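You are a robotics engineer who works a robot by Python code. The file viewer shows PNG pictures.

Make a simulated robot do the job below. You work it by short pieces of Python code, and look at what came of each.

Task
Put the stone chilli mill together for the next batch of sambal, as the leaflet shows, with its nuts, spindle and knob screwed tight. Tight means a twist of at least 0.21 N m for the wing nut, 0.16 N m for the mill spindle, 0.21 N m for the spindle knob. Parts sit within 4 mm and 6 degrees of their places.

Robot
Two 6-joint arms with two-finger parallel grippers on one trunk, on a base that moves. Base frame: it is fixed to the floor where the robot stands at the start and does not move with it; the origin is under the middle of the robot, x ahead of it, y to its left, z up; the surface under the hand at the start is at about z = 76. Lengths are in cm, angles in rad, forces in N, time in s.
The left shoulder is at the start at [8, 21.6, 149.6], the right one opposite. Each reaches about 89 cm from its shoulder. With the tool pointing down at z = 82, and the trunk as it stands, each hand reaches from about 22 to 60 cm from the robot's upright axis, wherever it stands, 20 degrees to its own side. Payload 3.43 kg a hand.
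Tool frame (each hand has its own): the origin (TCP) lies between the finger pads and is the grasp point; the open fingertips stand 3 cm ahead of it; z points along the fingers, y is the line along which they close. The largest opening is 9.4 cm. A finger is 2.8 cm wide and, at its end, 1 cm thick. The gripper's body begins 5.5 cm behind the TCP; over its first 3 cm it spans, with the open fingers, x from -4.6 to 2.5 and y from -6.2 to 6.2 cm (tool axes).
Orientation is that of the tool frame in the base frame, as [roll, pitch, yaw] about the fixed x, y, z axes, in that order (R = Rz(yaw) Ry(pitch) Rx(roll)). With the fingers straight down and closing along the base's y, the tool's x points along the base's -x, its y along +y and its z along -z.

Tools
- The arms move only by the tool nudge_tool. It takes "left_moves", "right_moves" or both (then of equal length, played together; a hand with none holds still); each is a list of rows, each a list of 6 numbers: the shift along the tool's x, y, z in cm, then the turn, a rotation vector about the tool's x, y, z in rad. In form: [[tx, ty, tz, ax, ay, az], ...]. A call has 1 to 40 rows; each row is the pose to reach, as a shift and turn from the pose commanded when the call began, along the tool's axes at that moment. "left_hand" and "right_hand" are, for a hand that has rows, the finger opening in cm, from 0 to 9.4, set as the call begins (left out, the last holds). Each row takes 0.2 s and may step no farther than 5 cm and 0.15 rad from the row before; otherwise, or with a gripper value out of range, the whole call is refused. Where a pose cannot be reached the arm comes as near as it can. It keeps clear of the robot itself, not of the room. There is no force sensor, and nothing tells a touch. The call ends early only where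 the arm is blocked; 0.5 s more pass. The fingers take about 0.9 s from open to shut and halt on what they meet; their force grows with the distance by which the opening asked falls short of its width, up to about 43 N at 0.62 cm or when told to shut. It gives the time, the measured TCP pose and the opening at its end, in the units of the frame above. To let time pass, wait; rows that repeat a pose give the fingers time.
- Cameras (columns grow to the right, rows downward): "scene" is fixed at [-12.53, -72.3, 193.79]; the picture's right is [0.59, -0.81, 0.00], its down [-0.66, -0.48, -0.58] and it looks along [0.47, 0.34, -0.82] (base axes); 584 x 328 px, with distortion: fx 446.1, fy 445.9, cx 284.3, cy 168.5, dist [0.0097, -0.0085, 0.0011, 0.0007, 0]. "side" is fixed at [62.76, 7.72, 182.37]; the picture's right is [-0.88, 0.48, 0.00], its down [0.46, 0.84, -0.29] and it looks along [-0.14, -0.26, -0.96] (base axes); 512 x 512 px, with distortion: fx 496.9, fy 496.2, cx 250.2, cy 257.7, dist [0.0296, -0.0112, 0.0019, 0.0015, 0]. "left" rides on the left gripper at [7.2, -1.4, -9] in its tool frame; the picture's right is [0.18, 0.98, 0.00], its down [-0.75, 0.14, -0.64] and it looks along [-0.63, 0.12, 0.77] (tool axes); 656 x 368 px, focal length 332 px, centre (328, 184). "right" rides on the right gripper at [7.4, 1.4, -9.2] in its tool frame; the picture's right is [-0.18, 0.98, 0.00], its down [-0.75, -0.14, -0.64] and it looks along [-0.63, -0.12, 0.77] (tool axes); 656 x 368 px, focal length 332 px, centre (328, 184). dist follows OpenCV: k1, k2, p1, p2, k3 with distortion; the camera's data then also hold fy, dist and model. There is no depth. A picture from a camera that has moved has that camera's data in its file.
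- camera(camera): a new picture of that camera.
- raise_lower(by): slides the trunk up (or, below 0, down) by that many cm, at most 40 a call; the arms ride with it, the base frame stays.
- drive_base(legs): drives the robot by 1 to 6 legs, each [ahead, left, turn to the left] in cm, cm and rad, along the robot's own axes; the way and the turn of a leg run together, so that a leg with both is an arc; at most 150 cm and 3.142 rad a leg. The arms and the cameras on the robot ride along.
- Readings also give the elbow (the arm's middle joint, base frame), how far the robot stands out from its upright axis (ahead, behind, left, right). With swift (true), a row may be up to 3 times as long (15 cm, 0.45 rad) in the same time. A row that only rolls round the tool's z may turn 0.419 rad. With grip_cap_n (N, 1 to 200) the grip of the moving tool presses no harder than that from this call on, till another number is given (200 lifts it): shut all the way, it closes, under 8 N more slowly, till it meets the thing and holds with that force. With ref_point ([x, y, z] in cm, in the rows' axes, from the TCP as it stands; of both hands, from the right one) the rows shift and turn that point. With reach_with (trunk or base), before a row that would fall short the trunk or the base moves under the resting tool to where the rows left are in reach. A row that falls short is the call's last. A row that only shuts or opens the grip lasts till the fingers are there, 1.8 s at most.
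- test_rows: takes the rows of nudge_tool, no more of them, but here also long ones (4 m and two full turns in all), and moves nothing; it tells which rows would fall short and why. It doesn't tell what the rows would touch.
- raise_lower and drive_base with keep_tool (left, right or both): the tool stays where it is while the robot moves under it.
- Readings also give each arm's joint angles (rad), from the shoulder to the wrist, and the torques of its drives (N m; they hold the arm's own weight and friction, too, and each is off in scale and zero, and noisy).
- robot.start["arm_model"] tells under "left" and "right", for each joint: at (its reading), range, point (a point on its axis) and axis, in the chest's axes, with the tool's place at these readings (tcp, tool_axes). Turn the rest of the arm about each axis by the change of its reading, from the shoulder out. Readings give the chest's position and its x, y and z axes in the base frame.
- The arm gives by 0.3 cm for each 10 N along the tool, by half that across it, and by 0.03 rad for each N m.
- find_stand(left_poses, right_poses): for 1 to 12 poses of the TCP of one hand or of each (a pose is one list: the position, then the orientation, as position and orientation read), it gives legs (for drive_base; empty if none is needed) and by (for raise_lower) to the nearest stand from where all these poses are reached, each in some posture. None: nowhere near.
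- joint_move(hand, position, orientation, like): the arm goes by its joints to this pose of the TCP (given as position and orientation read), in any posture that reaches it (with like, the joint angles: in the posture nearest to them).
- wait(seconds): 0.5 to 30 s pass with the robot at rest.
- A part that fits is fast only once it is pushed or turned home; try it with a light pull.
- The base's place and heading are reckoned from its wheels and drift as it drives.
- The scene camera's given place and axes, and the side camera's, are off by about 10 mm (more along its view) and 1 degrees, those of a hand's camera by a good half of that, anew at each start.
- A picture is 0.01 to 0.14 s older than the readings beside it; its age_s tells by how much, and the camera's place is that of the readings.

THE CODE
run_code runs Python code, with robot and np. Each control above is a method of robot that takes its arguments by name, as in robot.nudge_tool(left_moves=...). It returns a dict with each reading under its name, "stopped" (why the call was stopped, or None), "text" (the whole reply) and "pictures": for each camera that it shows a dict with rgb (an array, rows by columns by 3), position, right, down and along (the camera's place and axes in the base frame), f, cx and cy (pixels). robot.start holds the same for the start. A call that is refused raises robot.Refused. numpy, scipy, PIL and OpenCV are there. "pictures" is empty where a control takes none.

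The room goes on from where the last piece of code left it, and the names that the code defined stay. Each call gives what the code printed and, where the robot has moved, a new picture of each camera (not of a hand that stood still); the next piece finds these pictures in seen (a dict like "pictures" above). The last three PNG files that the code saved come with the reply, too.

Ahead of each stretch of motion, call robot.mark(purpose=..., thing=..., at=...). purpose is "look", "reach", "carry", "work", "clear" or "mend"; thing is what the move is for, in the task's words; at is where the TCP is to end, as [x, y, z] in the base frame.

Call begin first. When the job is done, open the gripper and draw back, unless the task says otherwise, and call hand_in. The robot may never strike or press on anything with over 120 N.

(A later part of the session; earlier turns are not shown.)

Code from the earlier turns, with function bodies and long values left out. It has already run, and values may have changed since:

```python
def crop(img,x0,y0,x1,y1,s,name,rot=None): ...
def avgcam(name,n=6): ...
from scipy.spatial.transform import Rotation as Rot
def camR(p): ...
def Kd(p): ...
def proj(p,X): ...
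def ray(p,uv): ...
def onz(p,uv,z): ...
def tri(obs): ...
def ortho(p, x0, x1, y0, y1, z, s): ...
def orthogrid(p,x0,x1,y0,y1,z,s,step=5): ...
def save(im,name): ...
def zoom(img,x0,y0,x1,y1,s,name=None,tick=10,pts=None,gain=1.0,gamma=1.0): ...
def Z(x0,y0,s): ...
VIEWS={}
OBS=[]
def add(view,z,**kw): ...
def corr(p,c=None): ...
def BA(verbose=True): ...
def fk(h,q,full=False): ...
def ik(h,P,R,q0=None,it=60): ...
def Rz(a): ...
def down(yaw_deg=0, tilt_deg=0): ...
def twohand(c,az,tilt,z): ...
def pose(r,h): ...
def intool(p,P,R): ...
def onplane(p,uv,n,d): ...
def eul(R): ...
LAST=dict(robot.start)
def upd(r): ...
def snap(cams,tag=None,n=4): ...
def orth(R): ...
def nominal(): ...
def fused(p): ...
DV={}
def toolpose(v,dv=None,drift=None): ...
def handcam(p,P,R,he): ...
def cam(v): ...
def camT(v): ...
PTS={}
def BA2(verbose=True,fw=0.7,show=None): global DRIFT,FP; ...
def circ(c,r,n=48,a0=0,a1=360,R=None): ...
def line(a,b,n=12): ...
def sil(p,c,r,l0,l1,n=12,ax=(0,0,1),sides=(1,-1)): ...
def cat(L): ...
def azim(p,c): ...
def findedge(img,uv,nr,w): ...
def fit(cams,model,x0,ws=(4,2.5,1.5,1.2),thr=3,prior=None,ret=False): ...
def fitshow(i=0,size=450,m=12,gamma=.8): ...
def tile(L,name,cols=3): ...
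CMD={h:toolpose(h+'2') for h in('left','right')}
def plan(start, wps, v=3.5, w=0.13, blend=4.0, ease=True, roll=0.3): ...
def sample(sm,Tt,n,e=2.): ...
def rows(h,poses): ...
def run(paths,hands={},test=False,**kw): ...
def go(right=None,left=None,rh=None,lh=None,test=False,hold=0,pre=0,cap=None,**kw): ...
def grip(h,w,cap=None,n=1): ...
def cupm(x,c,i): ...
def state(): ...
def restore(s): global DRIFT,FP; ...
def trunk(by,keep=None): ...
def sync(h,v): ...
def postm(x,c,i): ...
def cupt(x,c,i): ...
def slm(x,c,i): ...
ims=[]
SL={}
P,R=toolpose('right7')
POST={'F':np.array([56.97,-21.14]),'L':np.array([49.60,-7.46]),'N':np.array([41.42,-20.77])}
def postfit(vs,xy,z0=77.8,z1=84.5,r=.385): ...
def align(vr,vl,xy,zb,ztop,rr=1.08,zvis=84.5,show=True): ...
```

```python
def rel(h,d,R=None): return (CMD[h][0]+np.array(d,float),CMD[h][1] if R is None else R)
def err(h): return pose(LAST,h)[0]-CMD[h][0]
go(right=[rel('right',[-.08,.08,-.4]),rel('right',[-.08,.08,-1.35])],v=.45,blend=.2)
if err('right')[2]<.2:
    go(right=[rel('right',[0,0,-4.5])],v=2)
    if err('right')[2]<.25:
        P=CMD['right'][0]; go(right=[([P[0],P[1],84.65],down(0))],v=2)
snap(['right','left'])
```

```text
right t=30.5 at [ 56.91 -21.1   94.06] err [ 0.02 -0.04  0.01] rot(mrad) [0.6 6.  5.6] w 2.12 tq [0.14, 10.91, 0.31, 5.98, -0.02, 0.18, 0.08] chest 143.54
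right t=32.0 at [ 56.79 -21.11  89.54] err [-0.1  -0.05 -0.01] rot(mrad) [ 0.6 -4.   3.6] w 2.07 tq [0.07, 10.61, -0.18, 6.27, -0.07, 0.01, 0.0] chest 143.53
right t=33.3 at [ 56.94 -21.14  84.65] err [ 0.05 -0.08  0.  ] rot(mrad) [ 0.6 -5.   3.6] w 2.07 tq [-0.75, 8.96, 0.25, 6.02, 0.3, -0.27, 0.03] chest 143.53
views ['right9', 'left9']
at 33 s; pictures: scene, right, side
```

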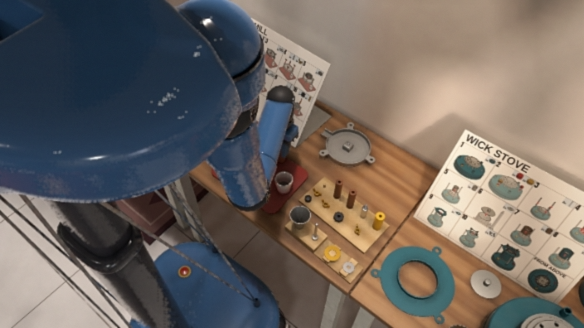

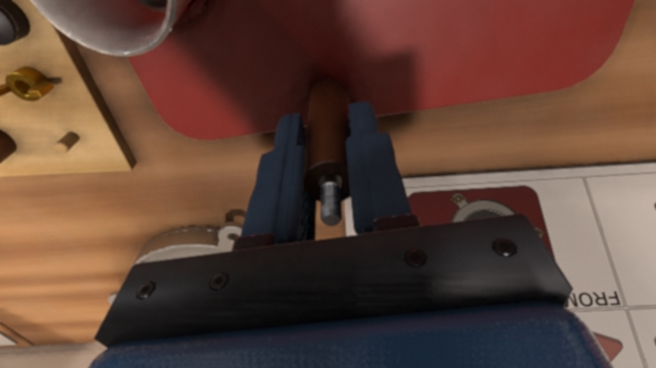

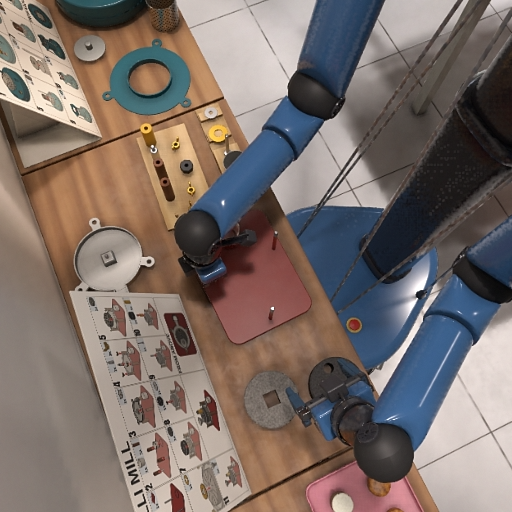

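```python
def fetch_sleeve(n,post):
    P=CMD['right'][0]; s=SL[n]
    robot.mark(purpose='clear',thing='spacer sleeve',at=[P[0],P[1],91])
    grip('right',3.8,cap=200)
    robot.mark(purpose='reach',thing='spacer sleeve',at=[s[0],s[1],84.3])
    go(right=[([P[0],P[1],91.6],down(0)),([s[0],s[1],91.6],down(0)),([s[0],s[1],84.3],down(0),2.2)],blend=1.3)
    grip('right',0,cap=20)
    q=POST[post]; robot.mark(purpose='carry',thing='spacer sleeve',at=[q[0],q[1],84.65])
    go(right=[([s[0],s[1],89.5],down(0),2.5),(np.r_[s[:2]*.65+q*.35,96.2],down(0)),(np.r_[q,96.2],down(0)),(np.r_[q,95.4],down(0),1.)],blend=2.5)
    return snap(['right','left'])
fetch_sleeve('slB','N')
xp,xs=align('right10','left10',POST['N'],7.4,1.6)
```

```text
right t=34.3 at [ 56.88 -21.09  84.54] err [-0.01 -0.03 -0.11] rot(mrad) [ 0.6 -5.   3.6] w 3.78 tq [0.6, 10.66, 0.34, 6.42, -0.06, 0.06, 0.05] chest 143.53
right t=37.5 at [ 56.16 -42.71  84.35] err [-0.005 -0.01   0.05 ] rot(mrad) [ 0.6 -5.   3.6] w 3.78 tq [0.59, 8.81, 0.11, 5.7, -0.08, 0.14, 0.06] chest 143.53
right t=39.1 at [ 56.14 -42.77  84.24] err [-0.025 -0.07  -0.06 ] rot(mrad) [ 0.6 -4.   3.6] w 2.13 tq [0.02, 9.75, -0.06, 6.23, -0.07, 0.18, 0.04] chest 143.53
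right t=42.1 at [ 41.34 -20.67  95.45] err [-0.08  0.1   0.05] rot(mrad) [ 0.6 -4.   3.6] w 2.13 tq [0.84, 3.54, 0.15, 6.48, 0.0, 0.23, 0.02] chest 143.53
views ['right10', 'left10']
post [ 41.273 -20.75    0.4     0.406] n=76/80 med=0.13
sleeve [ 41.418 -20.644  88.081  -0.013   0.      1.059   1.023] n=77/80 med=0.14
offset sleeve-post [0.145 0.106] in tool [-0.031  0.007  7.344]
at 42 s; pictures: scene, right, side, a.png
```

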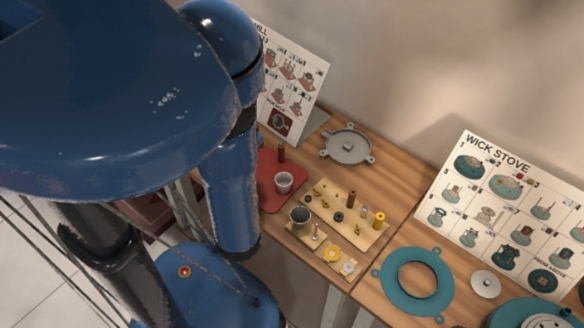

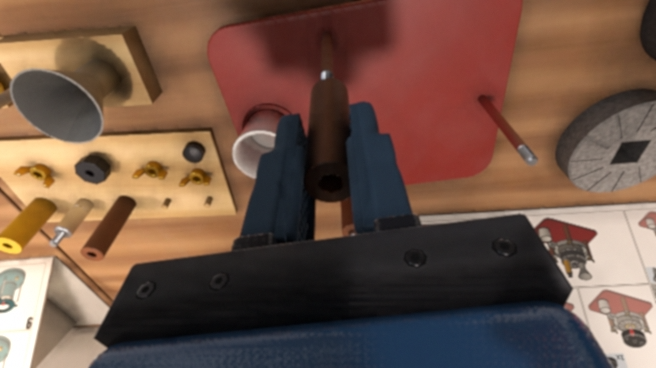

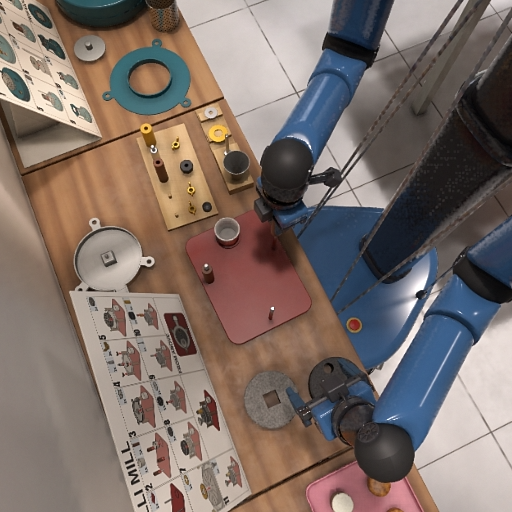

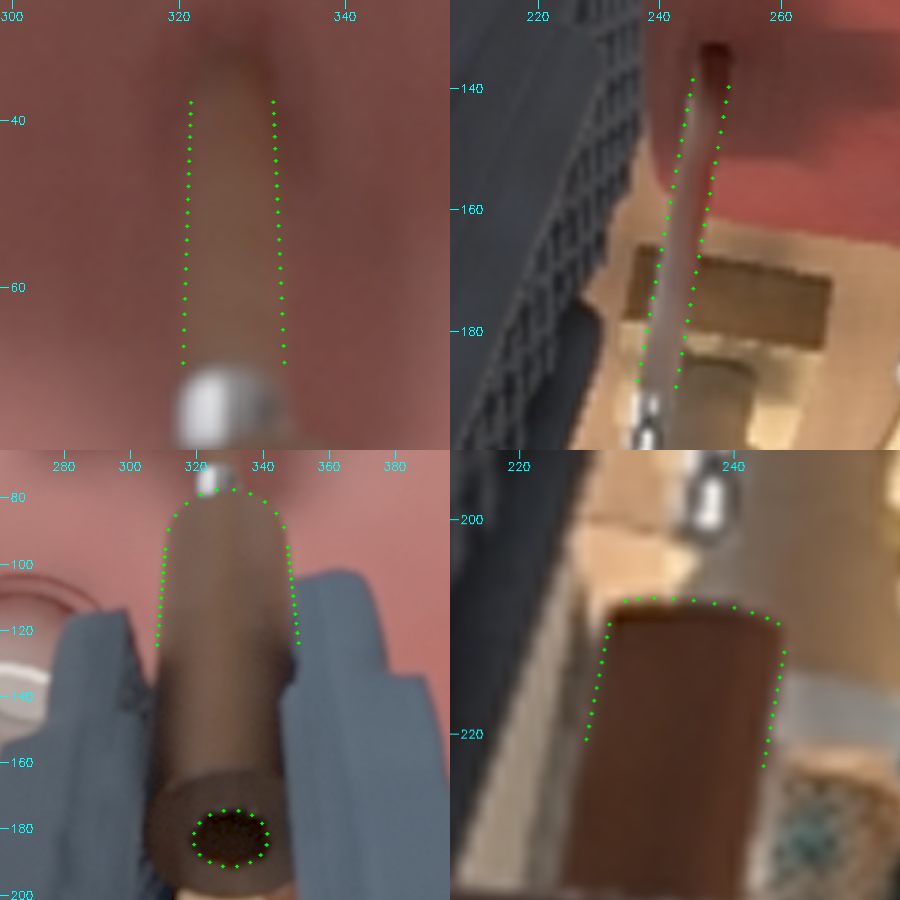

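```python
def slide_on(d):
    go(right=[rel('right',[d[0],d[1],-.4]),rel('right',[d[0],d[1],-1.5])],v=.45,blend=.2)
    if err('right')[2]>.2: print('did not enter'); return False
    P=CMD['right'][0]; go(right=[([P[0],P[1],84.7],down(0))],v=2)
    return err('right')[2]<.25
ok=slide_on([-.12,-.10]); print(ok)
snap(['right','left'])
```

```text
right t=43.7 at [ 41.29 -20.83  93.85] err [-0.01  0.04 -0.05] rot(mrad) [ 0.6 -4.   3.6] w 2.13 tq [0.16, 4.36, 0.35, 6.09, -0.15, -0.09, 0.02] chest 143.53
right t=45.4 at [ 41.25 -20.68  84.8 ] err [-0.05  0.19  0.1 ] rot(mrad) [ 0.6 -4.   3.6] w 2.13 tq [1.39, 1.13, 0.12, 5.69, -0.23, -0.63, -0.06] chest 143.55
True
views ['right11', 'left11']
at 45 s; pictures: scene, right, side
```

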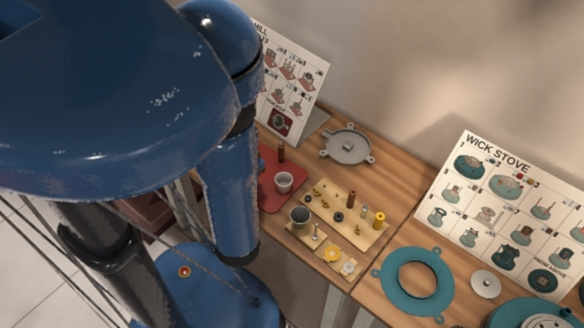

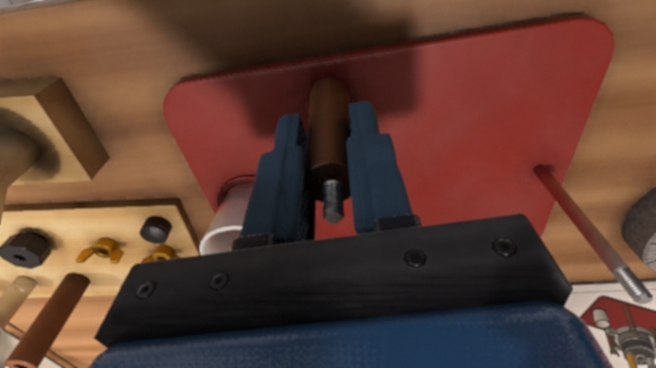

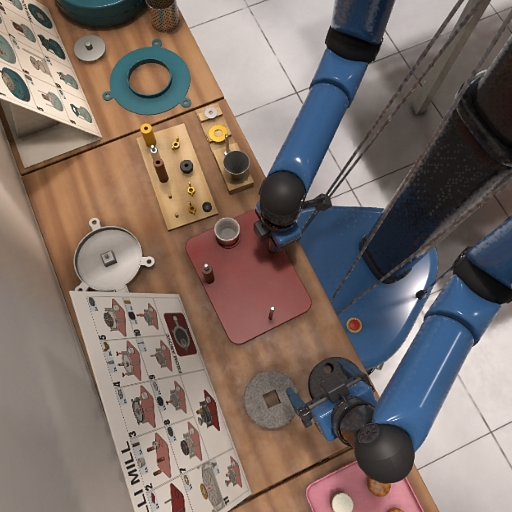

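```python
fetch_sleeve('slC','L')
xp,xs=align('right12','left12',POST['L'],7.4,2.6)
```

```text
right t=46.4 at [ 41.09 -20.94  84.73] err [-0.21 -0.07  0.03] rot(mrad) [ 0.6 -4.   3.6] w 3.83 tq [0.79, 4.18, 0.62, 6.63, -0.03, 0.1, -0.01] chest 143.46
right t=49.9 at [ 55.33 -47.64  84.22] err [-0.162 -0.002 -0.08 ] rot(mrad) [ 0.6 -4.   3.6] w 3.83 tq [0.83, 9.64, 0.22, 6.13, -0.04, 0.15, -0.04] chest 143.46
right t=51.5 at [ 55.29 -47.64  84.2 ] err [-0.202 -0.002 -0.1  ] rot(mrad) [ 0.6 -2.   3.6] w 2.11 tq [0.9, 9.62, 0.13, 5.94, 0.03, 0.0, 0.06] chest 143.46
right t=55.3 at [49.48 -7.41 95.43] err [-0.12  0.05  0.03] rot(mrad) [ 0.6 -2.   3.6] w 2.11 tq [0.77, 11.54, 0.32, 5.73, -0.06, 0.2, 0.04] chest 143.46
views ['right12', 'left12']
post [49.487 -7.417  0.344  0.39 ] n=75/80 med=0.12
sleeve [49.54  -7.434 88.137 -0.012  0.008  1.048  1.068] n=79/80 med=0.15
offset sleeve-post [ 0.053 -0.017] in tool [-0.05  -0.042  7.274]
at 55 s; pictures: scene, right, side, a.png
```

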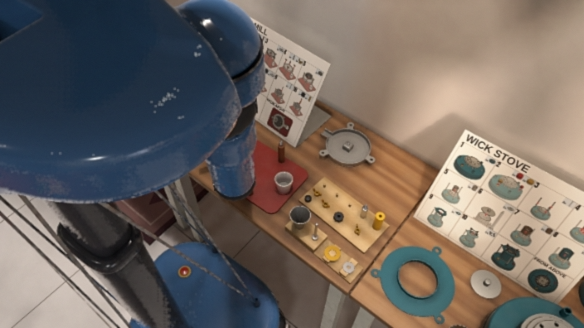

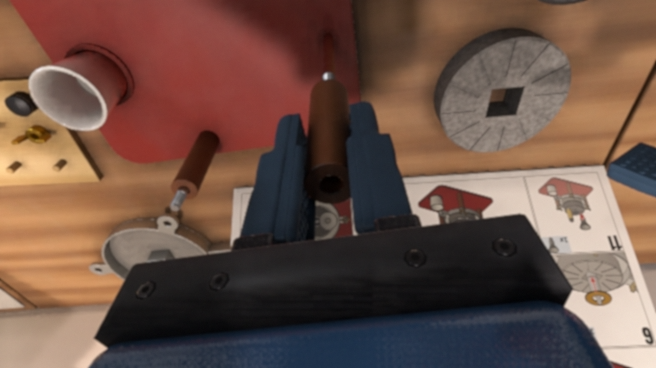

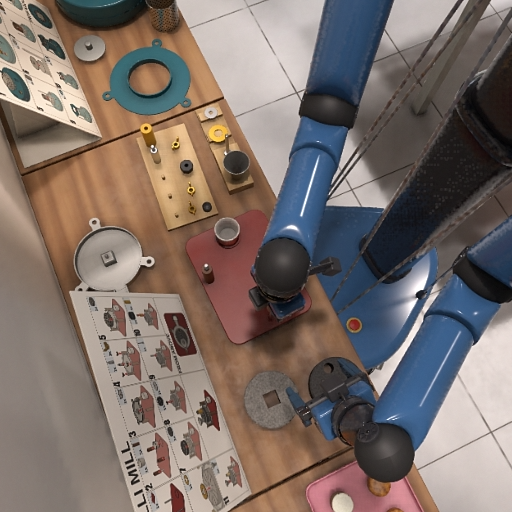

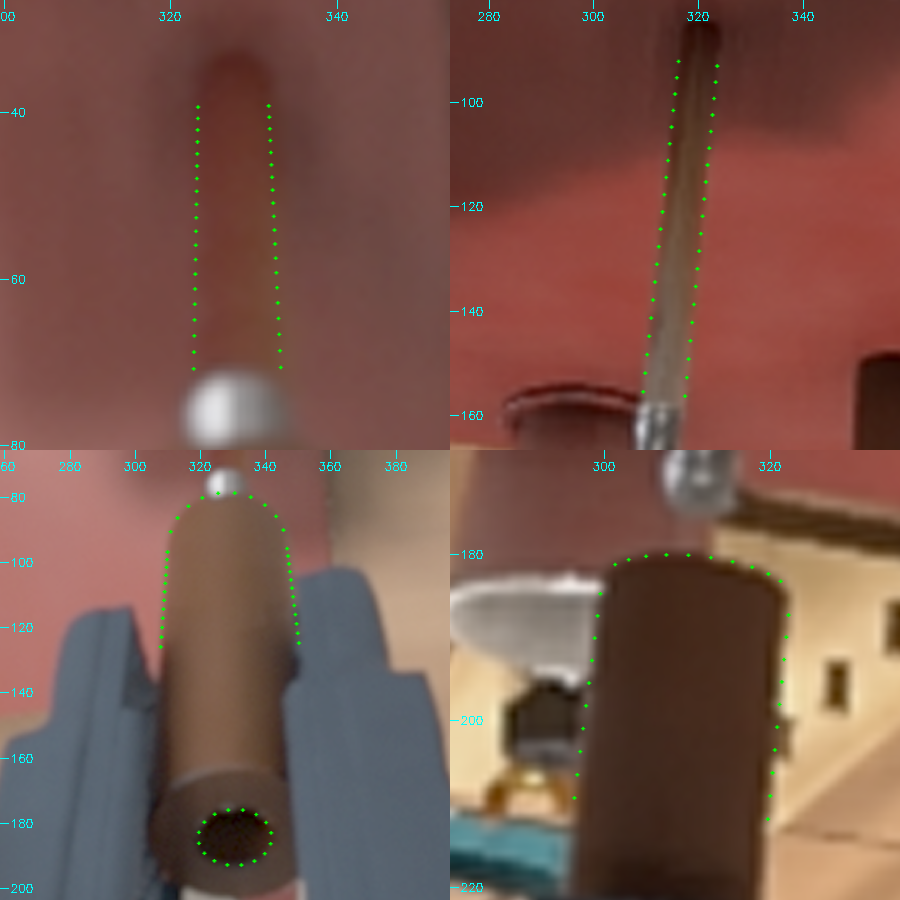

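```python
ok=slide_on([-.04,.01]); print(ok)
snap(['right','left'])
for cz in(143.5,141,139.5):
    for P in([74.2,-35.55,79.7],[74.2,-35.55,86.5]):
        q,e=ik('right',np.array(P)-[12.8,-15,cz],down(86.5)); print(cz,P,q,round(e,2))
```

```text
right t=56.7 at [49.46 -7.38 93.9 ] err [-0.1   0.07  0.  ] rot(mrad) [ 0.6 -2.   3.6] w 2.11 tq [0.31, 12.25, -0.05, 6.25, -0.1, 0.15, 0.04] chest 143.46
right t=58.8 at [49.38 -7.45 84.72] err [-0.18  0.    0.02] rot(mrad) [-0.6  2.   4.6] w 2.1 tq [0.36, 12.62, 0.01, 6.18, -0.06, 0.37, 0.0] chest 143.46
True
views ['right13', 'left13']
143.5 [74.2, -35.55, 79.7] [-0.019  0.714  0.     0.375  0.    -1.085 -1.491] 0.4
143.5 [74.2, -35.55, 86.5] [-0.019  0.562  0.     0.878  0.    -1.44  -1.491] 0.0
141 [74.2, -35.55, 79.7] [-0.019  0.644  0.     0.586  0.    -1.231 -1.491] 0.0
141 [74.2, -35.55, 86.5] [-0.019  0.541  0.     0.993  0.    -1.534 -1.491] 0.0
139.5 [74.2, -35.55, 79.7] [-0.019  0.605  0.     0.71   0.    -1.315 -1.491] 0.0
139.5 [74.2, -35.55, 86.5] [-0.019  0.534  0.     1.052  0.    -1.586 -1.491] 0.0
at 59 s; pictures: scene, right, side
```

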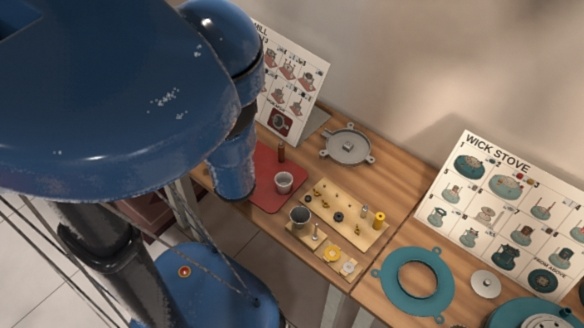

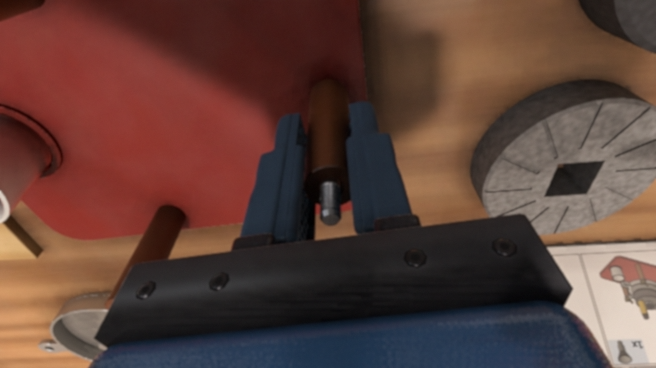

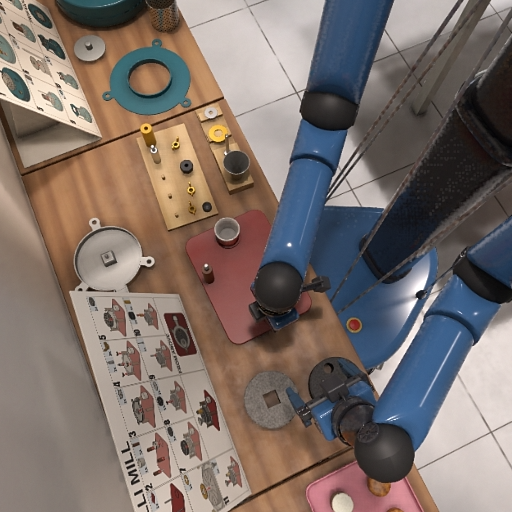

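```python
P=CMD['right'][0]
robot.mark(purpose='clear',thing='spacer sleeve',at=[P[0],P[1],91.6])
grip('right',4.6,cap=200)
robot.mark(purpose='reach',thing='pan',at=[74.2,-35.55,79.7])
go(right=[([P[0],P[1],92.2],down(0)),([61,-29,92.5],down(50)),([74.2,-35.55,89],down(86.5)),([74.2,-35.55,85.5],down(86.5),2)],blend=2)
snap(['right','left','side'])
```

```text
right t=59.6 at [49.53 -7.35 84.71] err [-0.03  0.1   0.01] rot(mrad) [-0.6 -0.   4.6] w 4.63 tq [0.45, 12.03, 0.2, 5.86, -0.03, 0.2, 0.0] chest 143.46
right t=63.6 at [ 74.23 -35.49  85.48] err [ 0.03  0.06 -0.02] rot(mrad) [-3.  -0.4 -0.1] w 4.63 tq [0.31, 18.71, 0.16, 6.44, -0.1, 0.06, 0.07] chest 143.47
views ['right14', 'left14', 'side14']
at 64 s; pictures: scene, right, side
```

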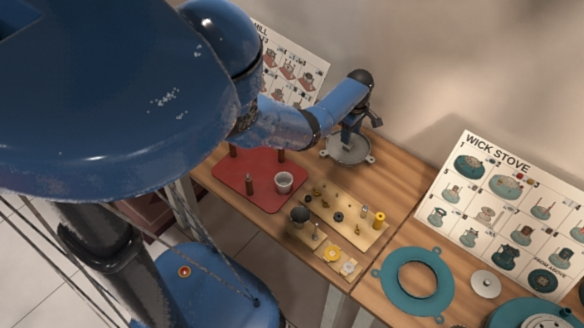

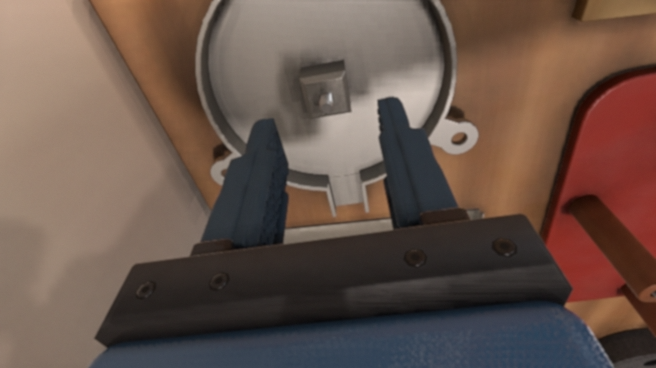

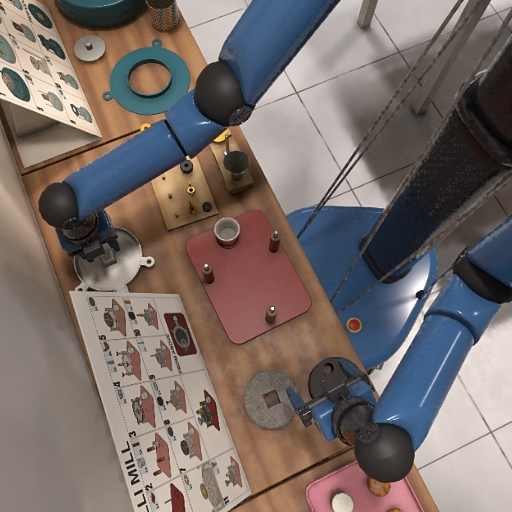

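```python
zoom(VIEWS['right14']['rgb'],180,0,500,230,4.3,'a.png',gamma=.9)
zoom(VIEWS['right14']['rgb'],285,45,365,130,10,'b.png',gamma=.9)
```

```text
at 64 s; pictures: a.png, b.png
```

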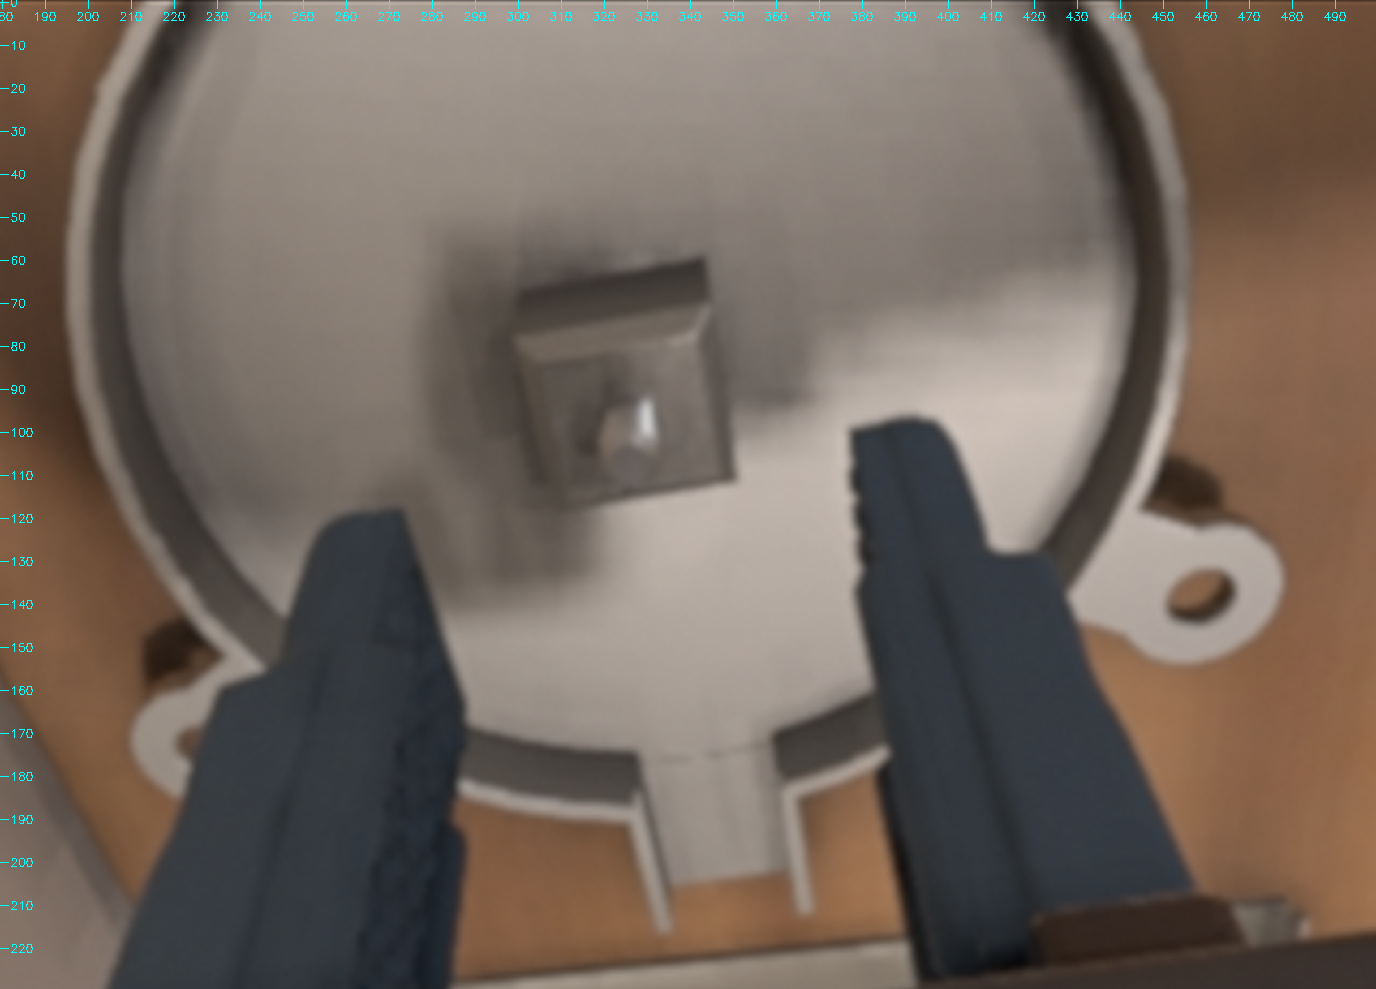

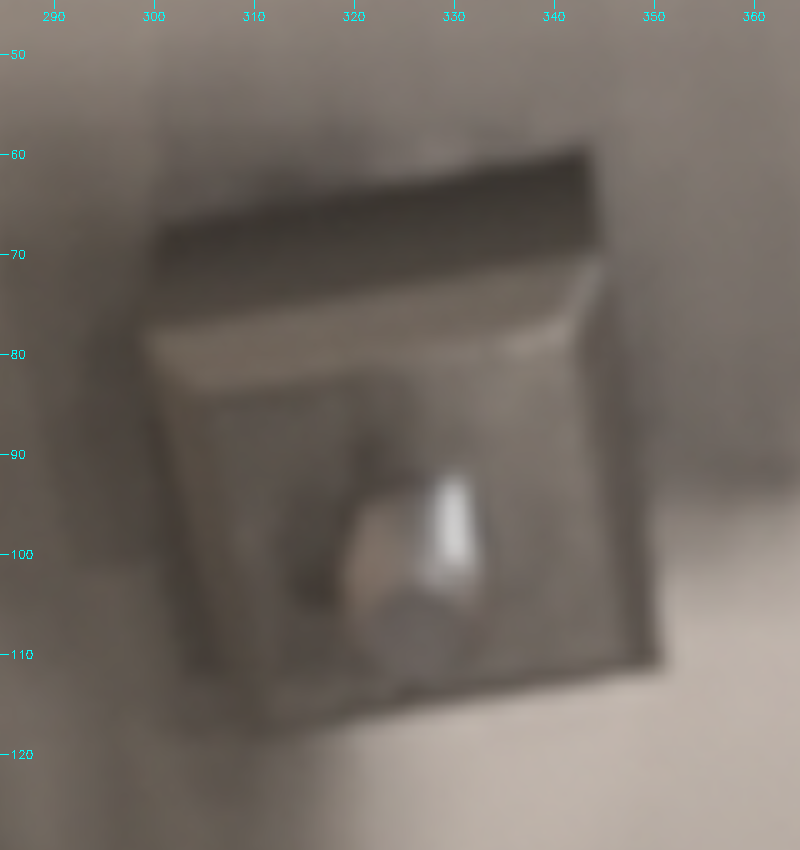

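```python
nominal()
add('right14',Z(180,0,4.3),lugN=(1201,596)); add('right14',Z(285,45,10),stud=(417,643),bo1=(592,145),bo2=(603,254),bo3=(574,336),bo4=(140,332),bo5=(200,392),bo6=(666,670))
add('left2',Z(0,0,5.4),bo1=(644,301),bo2=(604,333),bo3=(611,355),bo5=(628,468),bo6=(752,367))
add('right2',Z(290,0,3.8),bo1=(1195,505),bo2=(1232,535),bo3=(1243,548),bo4=(1197,615),bo5=(1213,612),bo6=(1338,529))
add('right14',lambda x,y:(x,y),bFL=(579,19.5))
BA2(show=['stud','lugN','lugR','lugF','bo1','bo2','bo3','bo4','bo5','bo6'])
def panm(x,c,i):
    C=np.r_[x[:2],0]; L=[]; sp=x[2]
    for a0,a1 in ARC[i]: L+=[circ(C+[0,0,x[3]],x[4],12,sp+a0,sp+a1),circ(C+[0,0,x[3]],x[5],12,sp+a0,sp+a1)]
    for a in LUG[i]:
        u=np.array([np.cos(np.radians(sp+a)),np.sin(np.radians(sp+a)),0]); cc=C+u*x[6]+[0,0,x[3]]; az=azim(c,cc)
        L+=[circ(cc,x[7],14),circ(cc,x[8],14,sp+a-100,sp+a+100)]
    return cat(L)
vs=['right14','left2','left1','left0','right1']; ARC=[[(75,130),(-130,-75)],[(-160,-75)],[(-160,-75)],[(-160,-75)],[(-160,-75),(-50,-20)]]; LUG=[[60],[180],[180],[60,-60],[-60]]
x=fit([cam(v) for v in vs],panm,[74.2,-35.55,86.5,78.13,7.3,7.0,9.0,.47,1.1],ws=(2,1.5,1.)); print(x,fit.info); PAN=x
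tile([fitshow(i) for i in range(5)],'a.png')
```

```text
left [  8.445  -2.236 -10.475] +- [0.051 0.034 0.077] [ 0.751 -0.054 -0.36 ] +- [0.08  0.09  0.068]
right [  8.338   1.44  -10.608] +- [0.043 0.03  0.075] [ 0.53   0.159 -0.22 ] +- [0.105 0.108 0.07 ]
drift [ 0.017 -0.027  0.062] finger [1.365 2.994 0.095]
bad [('left2', 'stud', [1.2, 0.1]), ('left2', 'bo5', [0.1, -1.0]), ('right0', 'stud', [0.3, 1.3]), ('right1', 'lugN', [-0.3, -1.0]), ('right1', 'stud', [0.3, 1.2]), ('right14', 'stud', [0.6, -1.8]), ('right2', 'bo3', [1.2, 0.0]), ('right2', 'bo4', [-1.4, 0.5]), ('right3', 'stv', [0.2, -1.3]), ('scene0', 'sq2', [0.9, -0.1])] rms 0.9419107994503765
fing [-0.133  0.601  0.101 -0.203 -0.262  0.198 -0.439 -0.4    0.205 -0.327  0.32   0.299 -0.446 -0.678 -0.591 -0.33   0.234  0.416 -0.452  0.357]
bo1 [ 72.957 -36.752  76.562] [0.037 0.037 0.098] | bo2 [ 72.969 -36.729  78.094] [0.036 0.035 0.093] | bo3 [ 73.209 -36.491  78.424] [0.037 0.037 0.094] | bo4 [ 75.528 -36.943  78.191] [0.049 0.053 0.131] | bo5 [ 75.29  -36.651  78.444] [0.039 0.036 0.096] | bo6 [ 73.149 -34.207  78.172] [0.037 0.037 0.094] | lugF [ 82.439 -31.594  78.119] [0.051 0.041 0.103] | lugN [ 66.882 -30.56   78.047] [0.033 0.033 0.086] | lugR [ 73.706 -44.519  78.093] [0.044 0.033 0.093] | stud [ 74.299 -35.518  79.517] [0.037 0.034 0.092] | 
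[ 74.335 -35.564  86.194  78.009   7.08    7.08    9.007   0.48    1.178] n=330/336 med=0.18
at 64 s; pictures: a.png
```

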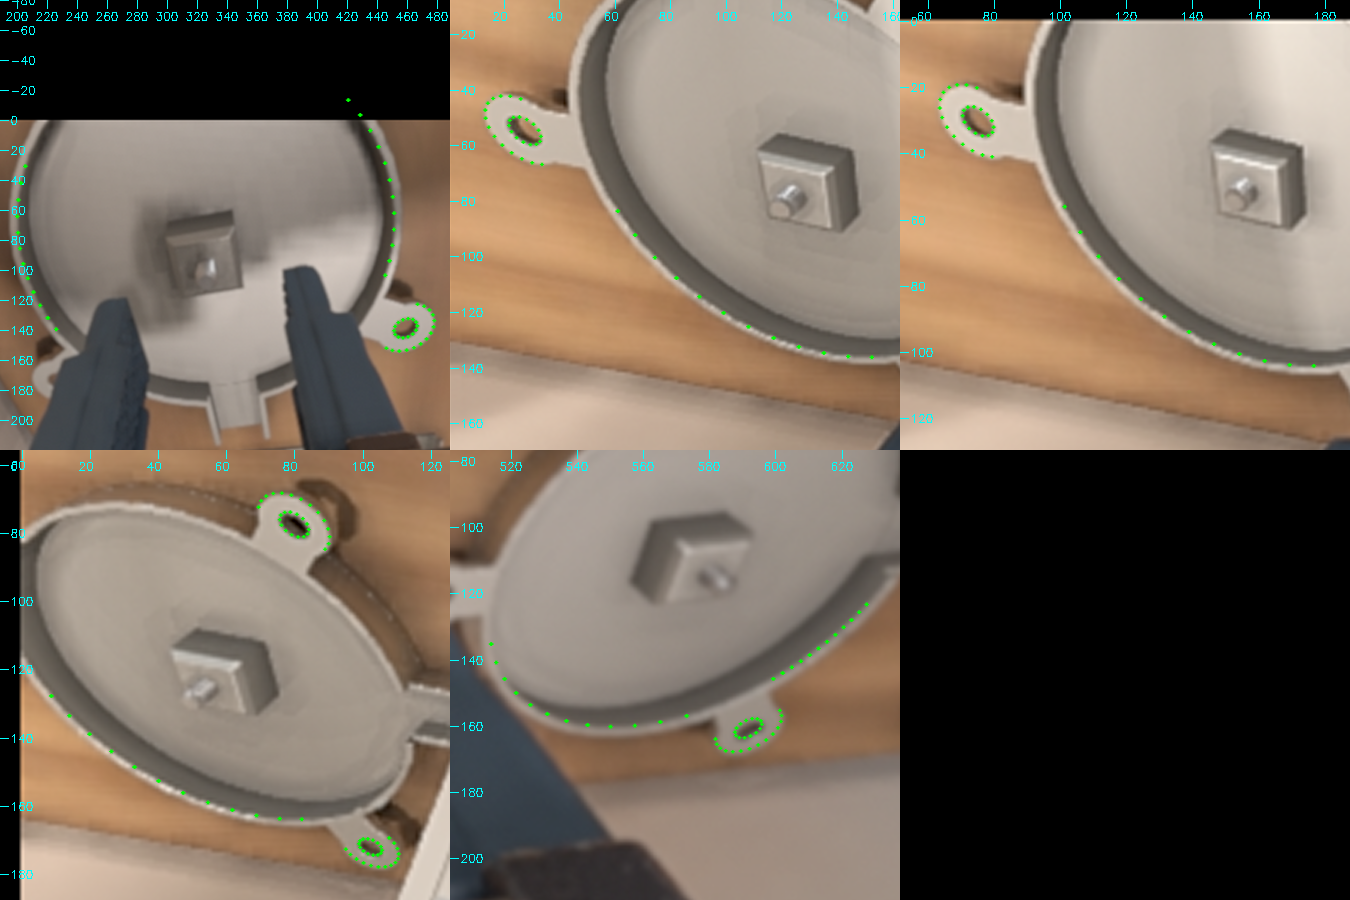

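```python
OBS[:]=[(o+(1.0,) if len(o)==3 and (o[1]=='stud' or o[1].startswith('bo')) else o) for o in OBS]
trunk(-3.3)
e=err('right'); print(e)
go(right=[([74.33+.05,-35.56-.03,79.75],down(86.2))],v=1.2)
grip('right',0,cap=200)
robot.mark(purpose='carry',thing='pan',at=[49.3,-16.45,87.2])
trunk(4.3)
snap(['right','left'])
```

```text
left t=64.6 at [49.42  9.44 90.73] err [-0.175 -0.007  0.248] rot [ 1.6 -1.4 -1. ] w 9.41 chest 140.29
right t=64.6 at [ 74.2  -35.38  82.27] err [0.   0.17 0.07] rot [-3.  -0.4 -0.1] w 4.63 chest 140.29
[0.   0.17 0.07]
right t=66.0 at [ 74.35 -35.58  79.9 ] err [-0.03  0.01  0.15] rot(mrad) [-3.2 -2.4  5.1] w 4.63 tq [0.58, 19.37, 0.22, 5.41, -0.05, 0.19, 0.0] chest 140.28
right t=67.0 at [ 74.31 -35.61  79.93] err [-0.07 -0.02  0.18] rot(mrad) [-3.  -0.4  5.1] w 2.55 tq [0.34, 19.65, -0.06, 5.22, 0.09, 0.26, -0.07] chest 140.29
left t=68.2 at [49.58  9.35 94.89] err [-0.015 -0.097  0.108] rot [1.6 0.4 0. ] w 9.41 chest 144.25
right t=68.2 at [ 74.35 -35.58  83.97] err [-0.03  0.01 -0.08] rot [-4.   0.8  5.1] w 2.55 chest 144.25
views ['right15', 'left15']
at 68 s; pictures: scene, right, left, side
```

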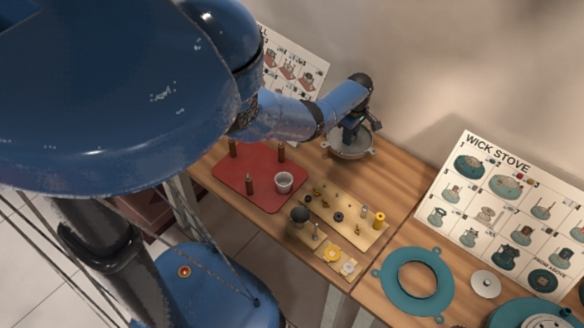

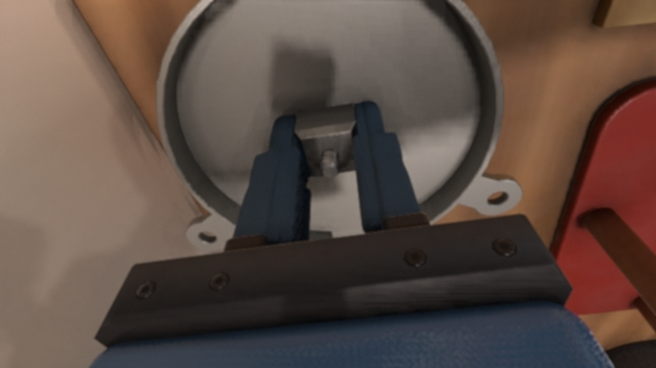

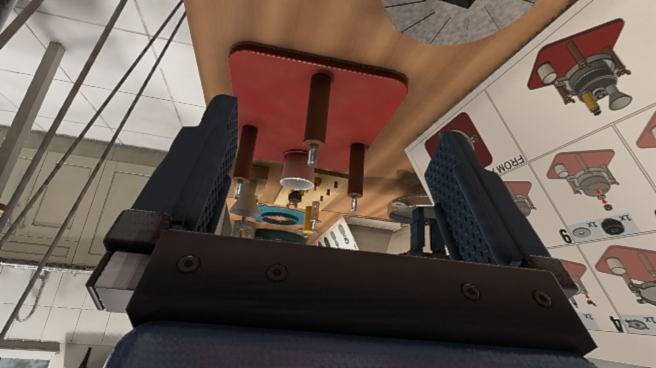

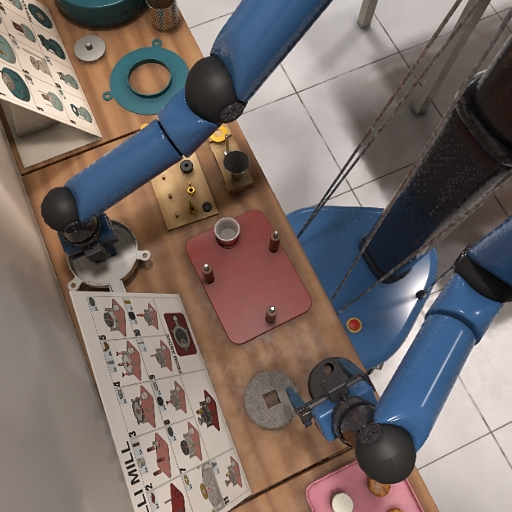

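```python
def panh(x,c,i):
    R=Rot.from_rotvec(x[3:6]).as_matrix(); C=x[:3]; L=[]
    for a0,a1 in((30,100),(-105,-35)): L+=[circ(C,x[6],16,a0,a1,R)]
    for a in(120,-120):
        cc=C+R@np.array([np.cos(np.radians(a)),np.sin(np.radians(a)),0])*9.0
        L+=[circ(cc,x[7],18,R=R),circ(cc,x[8],14,a-95,a+(95 if a>0 else 60),R) if a>0 else circ(cc,x[8],12,a-20,a+95,R)]
    return cat(L)
x=fit([camT('right15')],panh,[0,0,1.87,0,0,0,7.06,.48,1.18],ws=(4,2,1.5,1.),prior=[1,1,1,.05,.05,.05,.1,.05,.05]); print(x,fit.info); PANH=x
zoom(VIEWS['right15']['rgb'],150,0,540,270,3.6,'a.png',pts=fit.uv,tick=20)
```

```text
[ 0.014 -0.01   1.828 -0.002 -0.027 -0.     7.145  0.466  1.172] n=85/94 med=0.23
at 68 s; pictures: a.png
```

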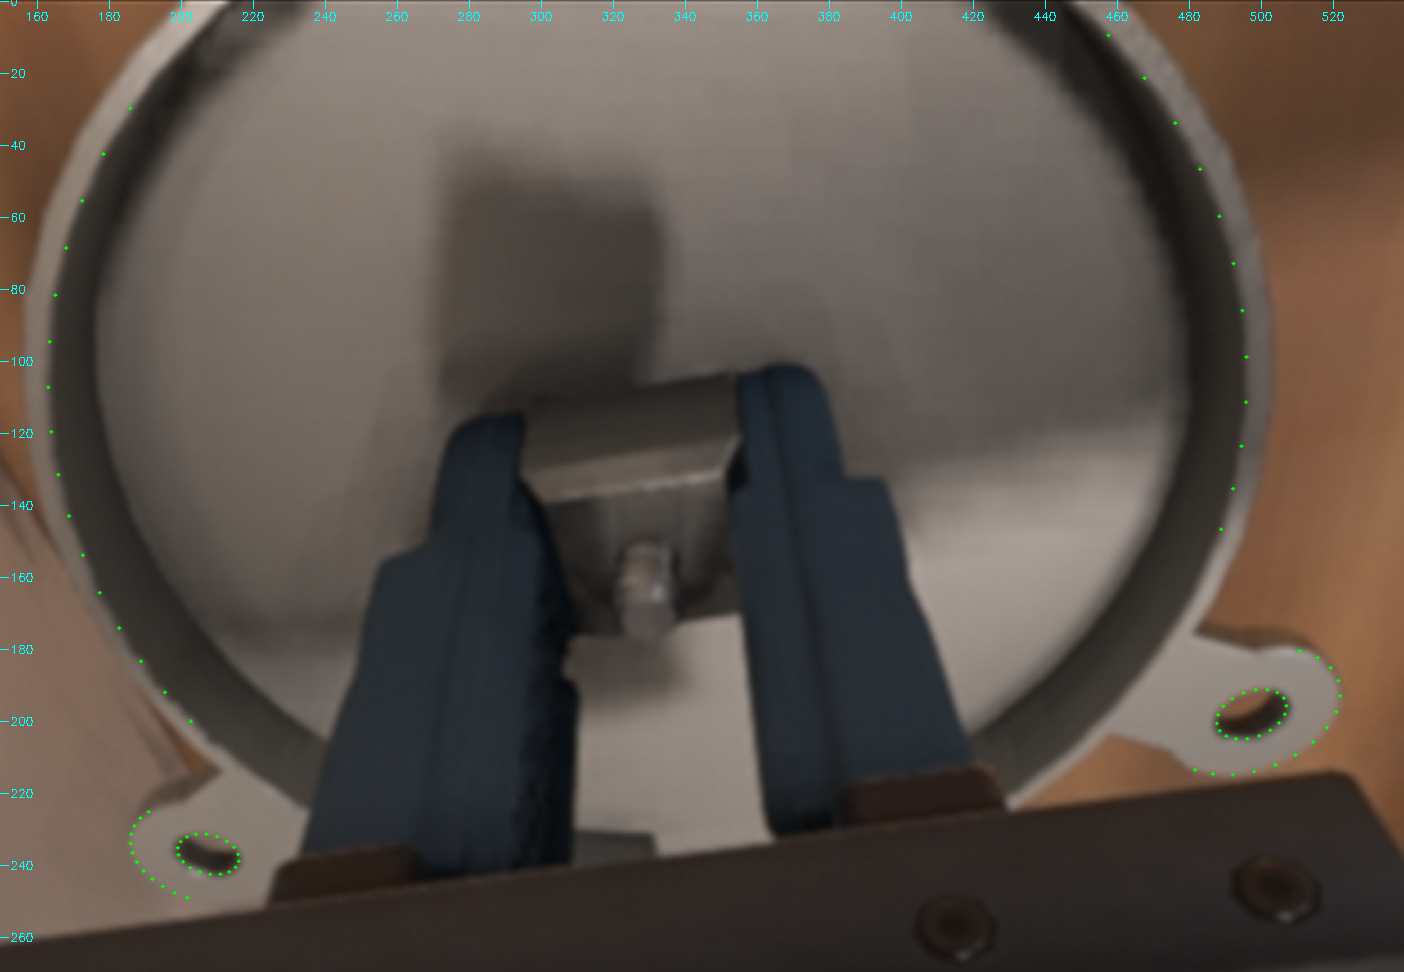

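```python
MC=np.array([49.27,-16.45]); MY=-91.54
wp=[([70,-35,92.8],down(50)),([59,-27,92.8],down(-25)),(np.r_[MC,92.8],down(MY)),(np.r_[MC,90.4],down(MY),1.2)]
r=go(right=wp,test=True,blend=3)
if 'every row' in r['text']:
    go(right=wp,blend=3)
    snap(['right','left'])
    zoom(VIEWS['right16']['rgb'],150,0,540,270,3.6,'a.png',tick=20)
    zoom(VIEWS['left16']['rgb'],225,110,385,245,8,'b.png',gamma=.8)
```

```text
28 rows: every row is in reach
right t=74.3 at [ 49.2  -16.38  90.63] err [-0.07  0.07  0.23] rot(mrad) [-2.  -1.5  3.1] w 2.55 tq [0.46, 9.87, 0.17, 7.81, -0.04, 0.03, 0.03] chest 144.33
views ['right16', 'left16']
at 74 s; pictures: scene, right, side, a.png, b.png
```

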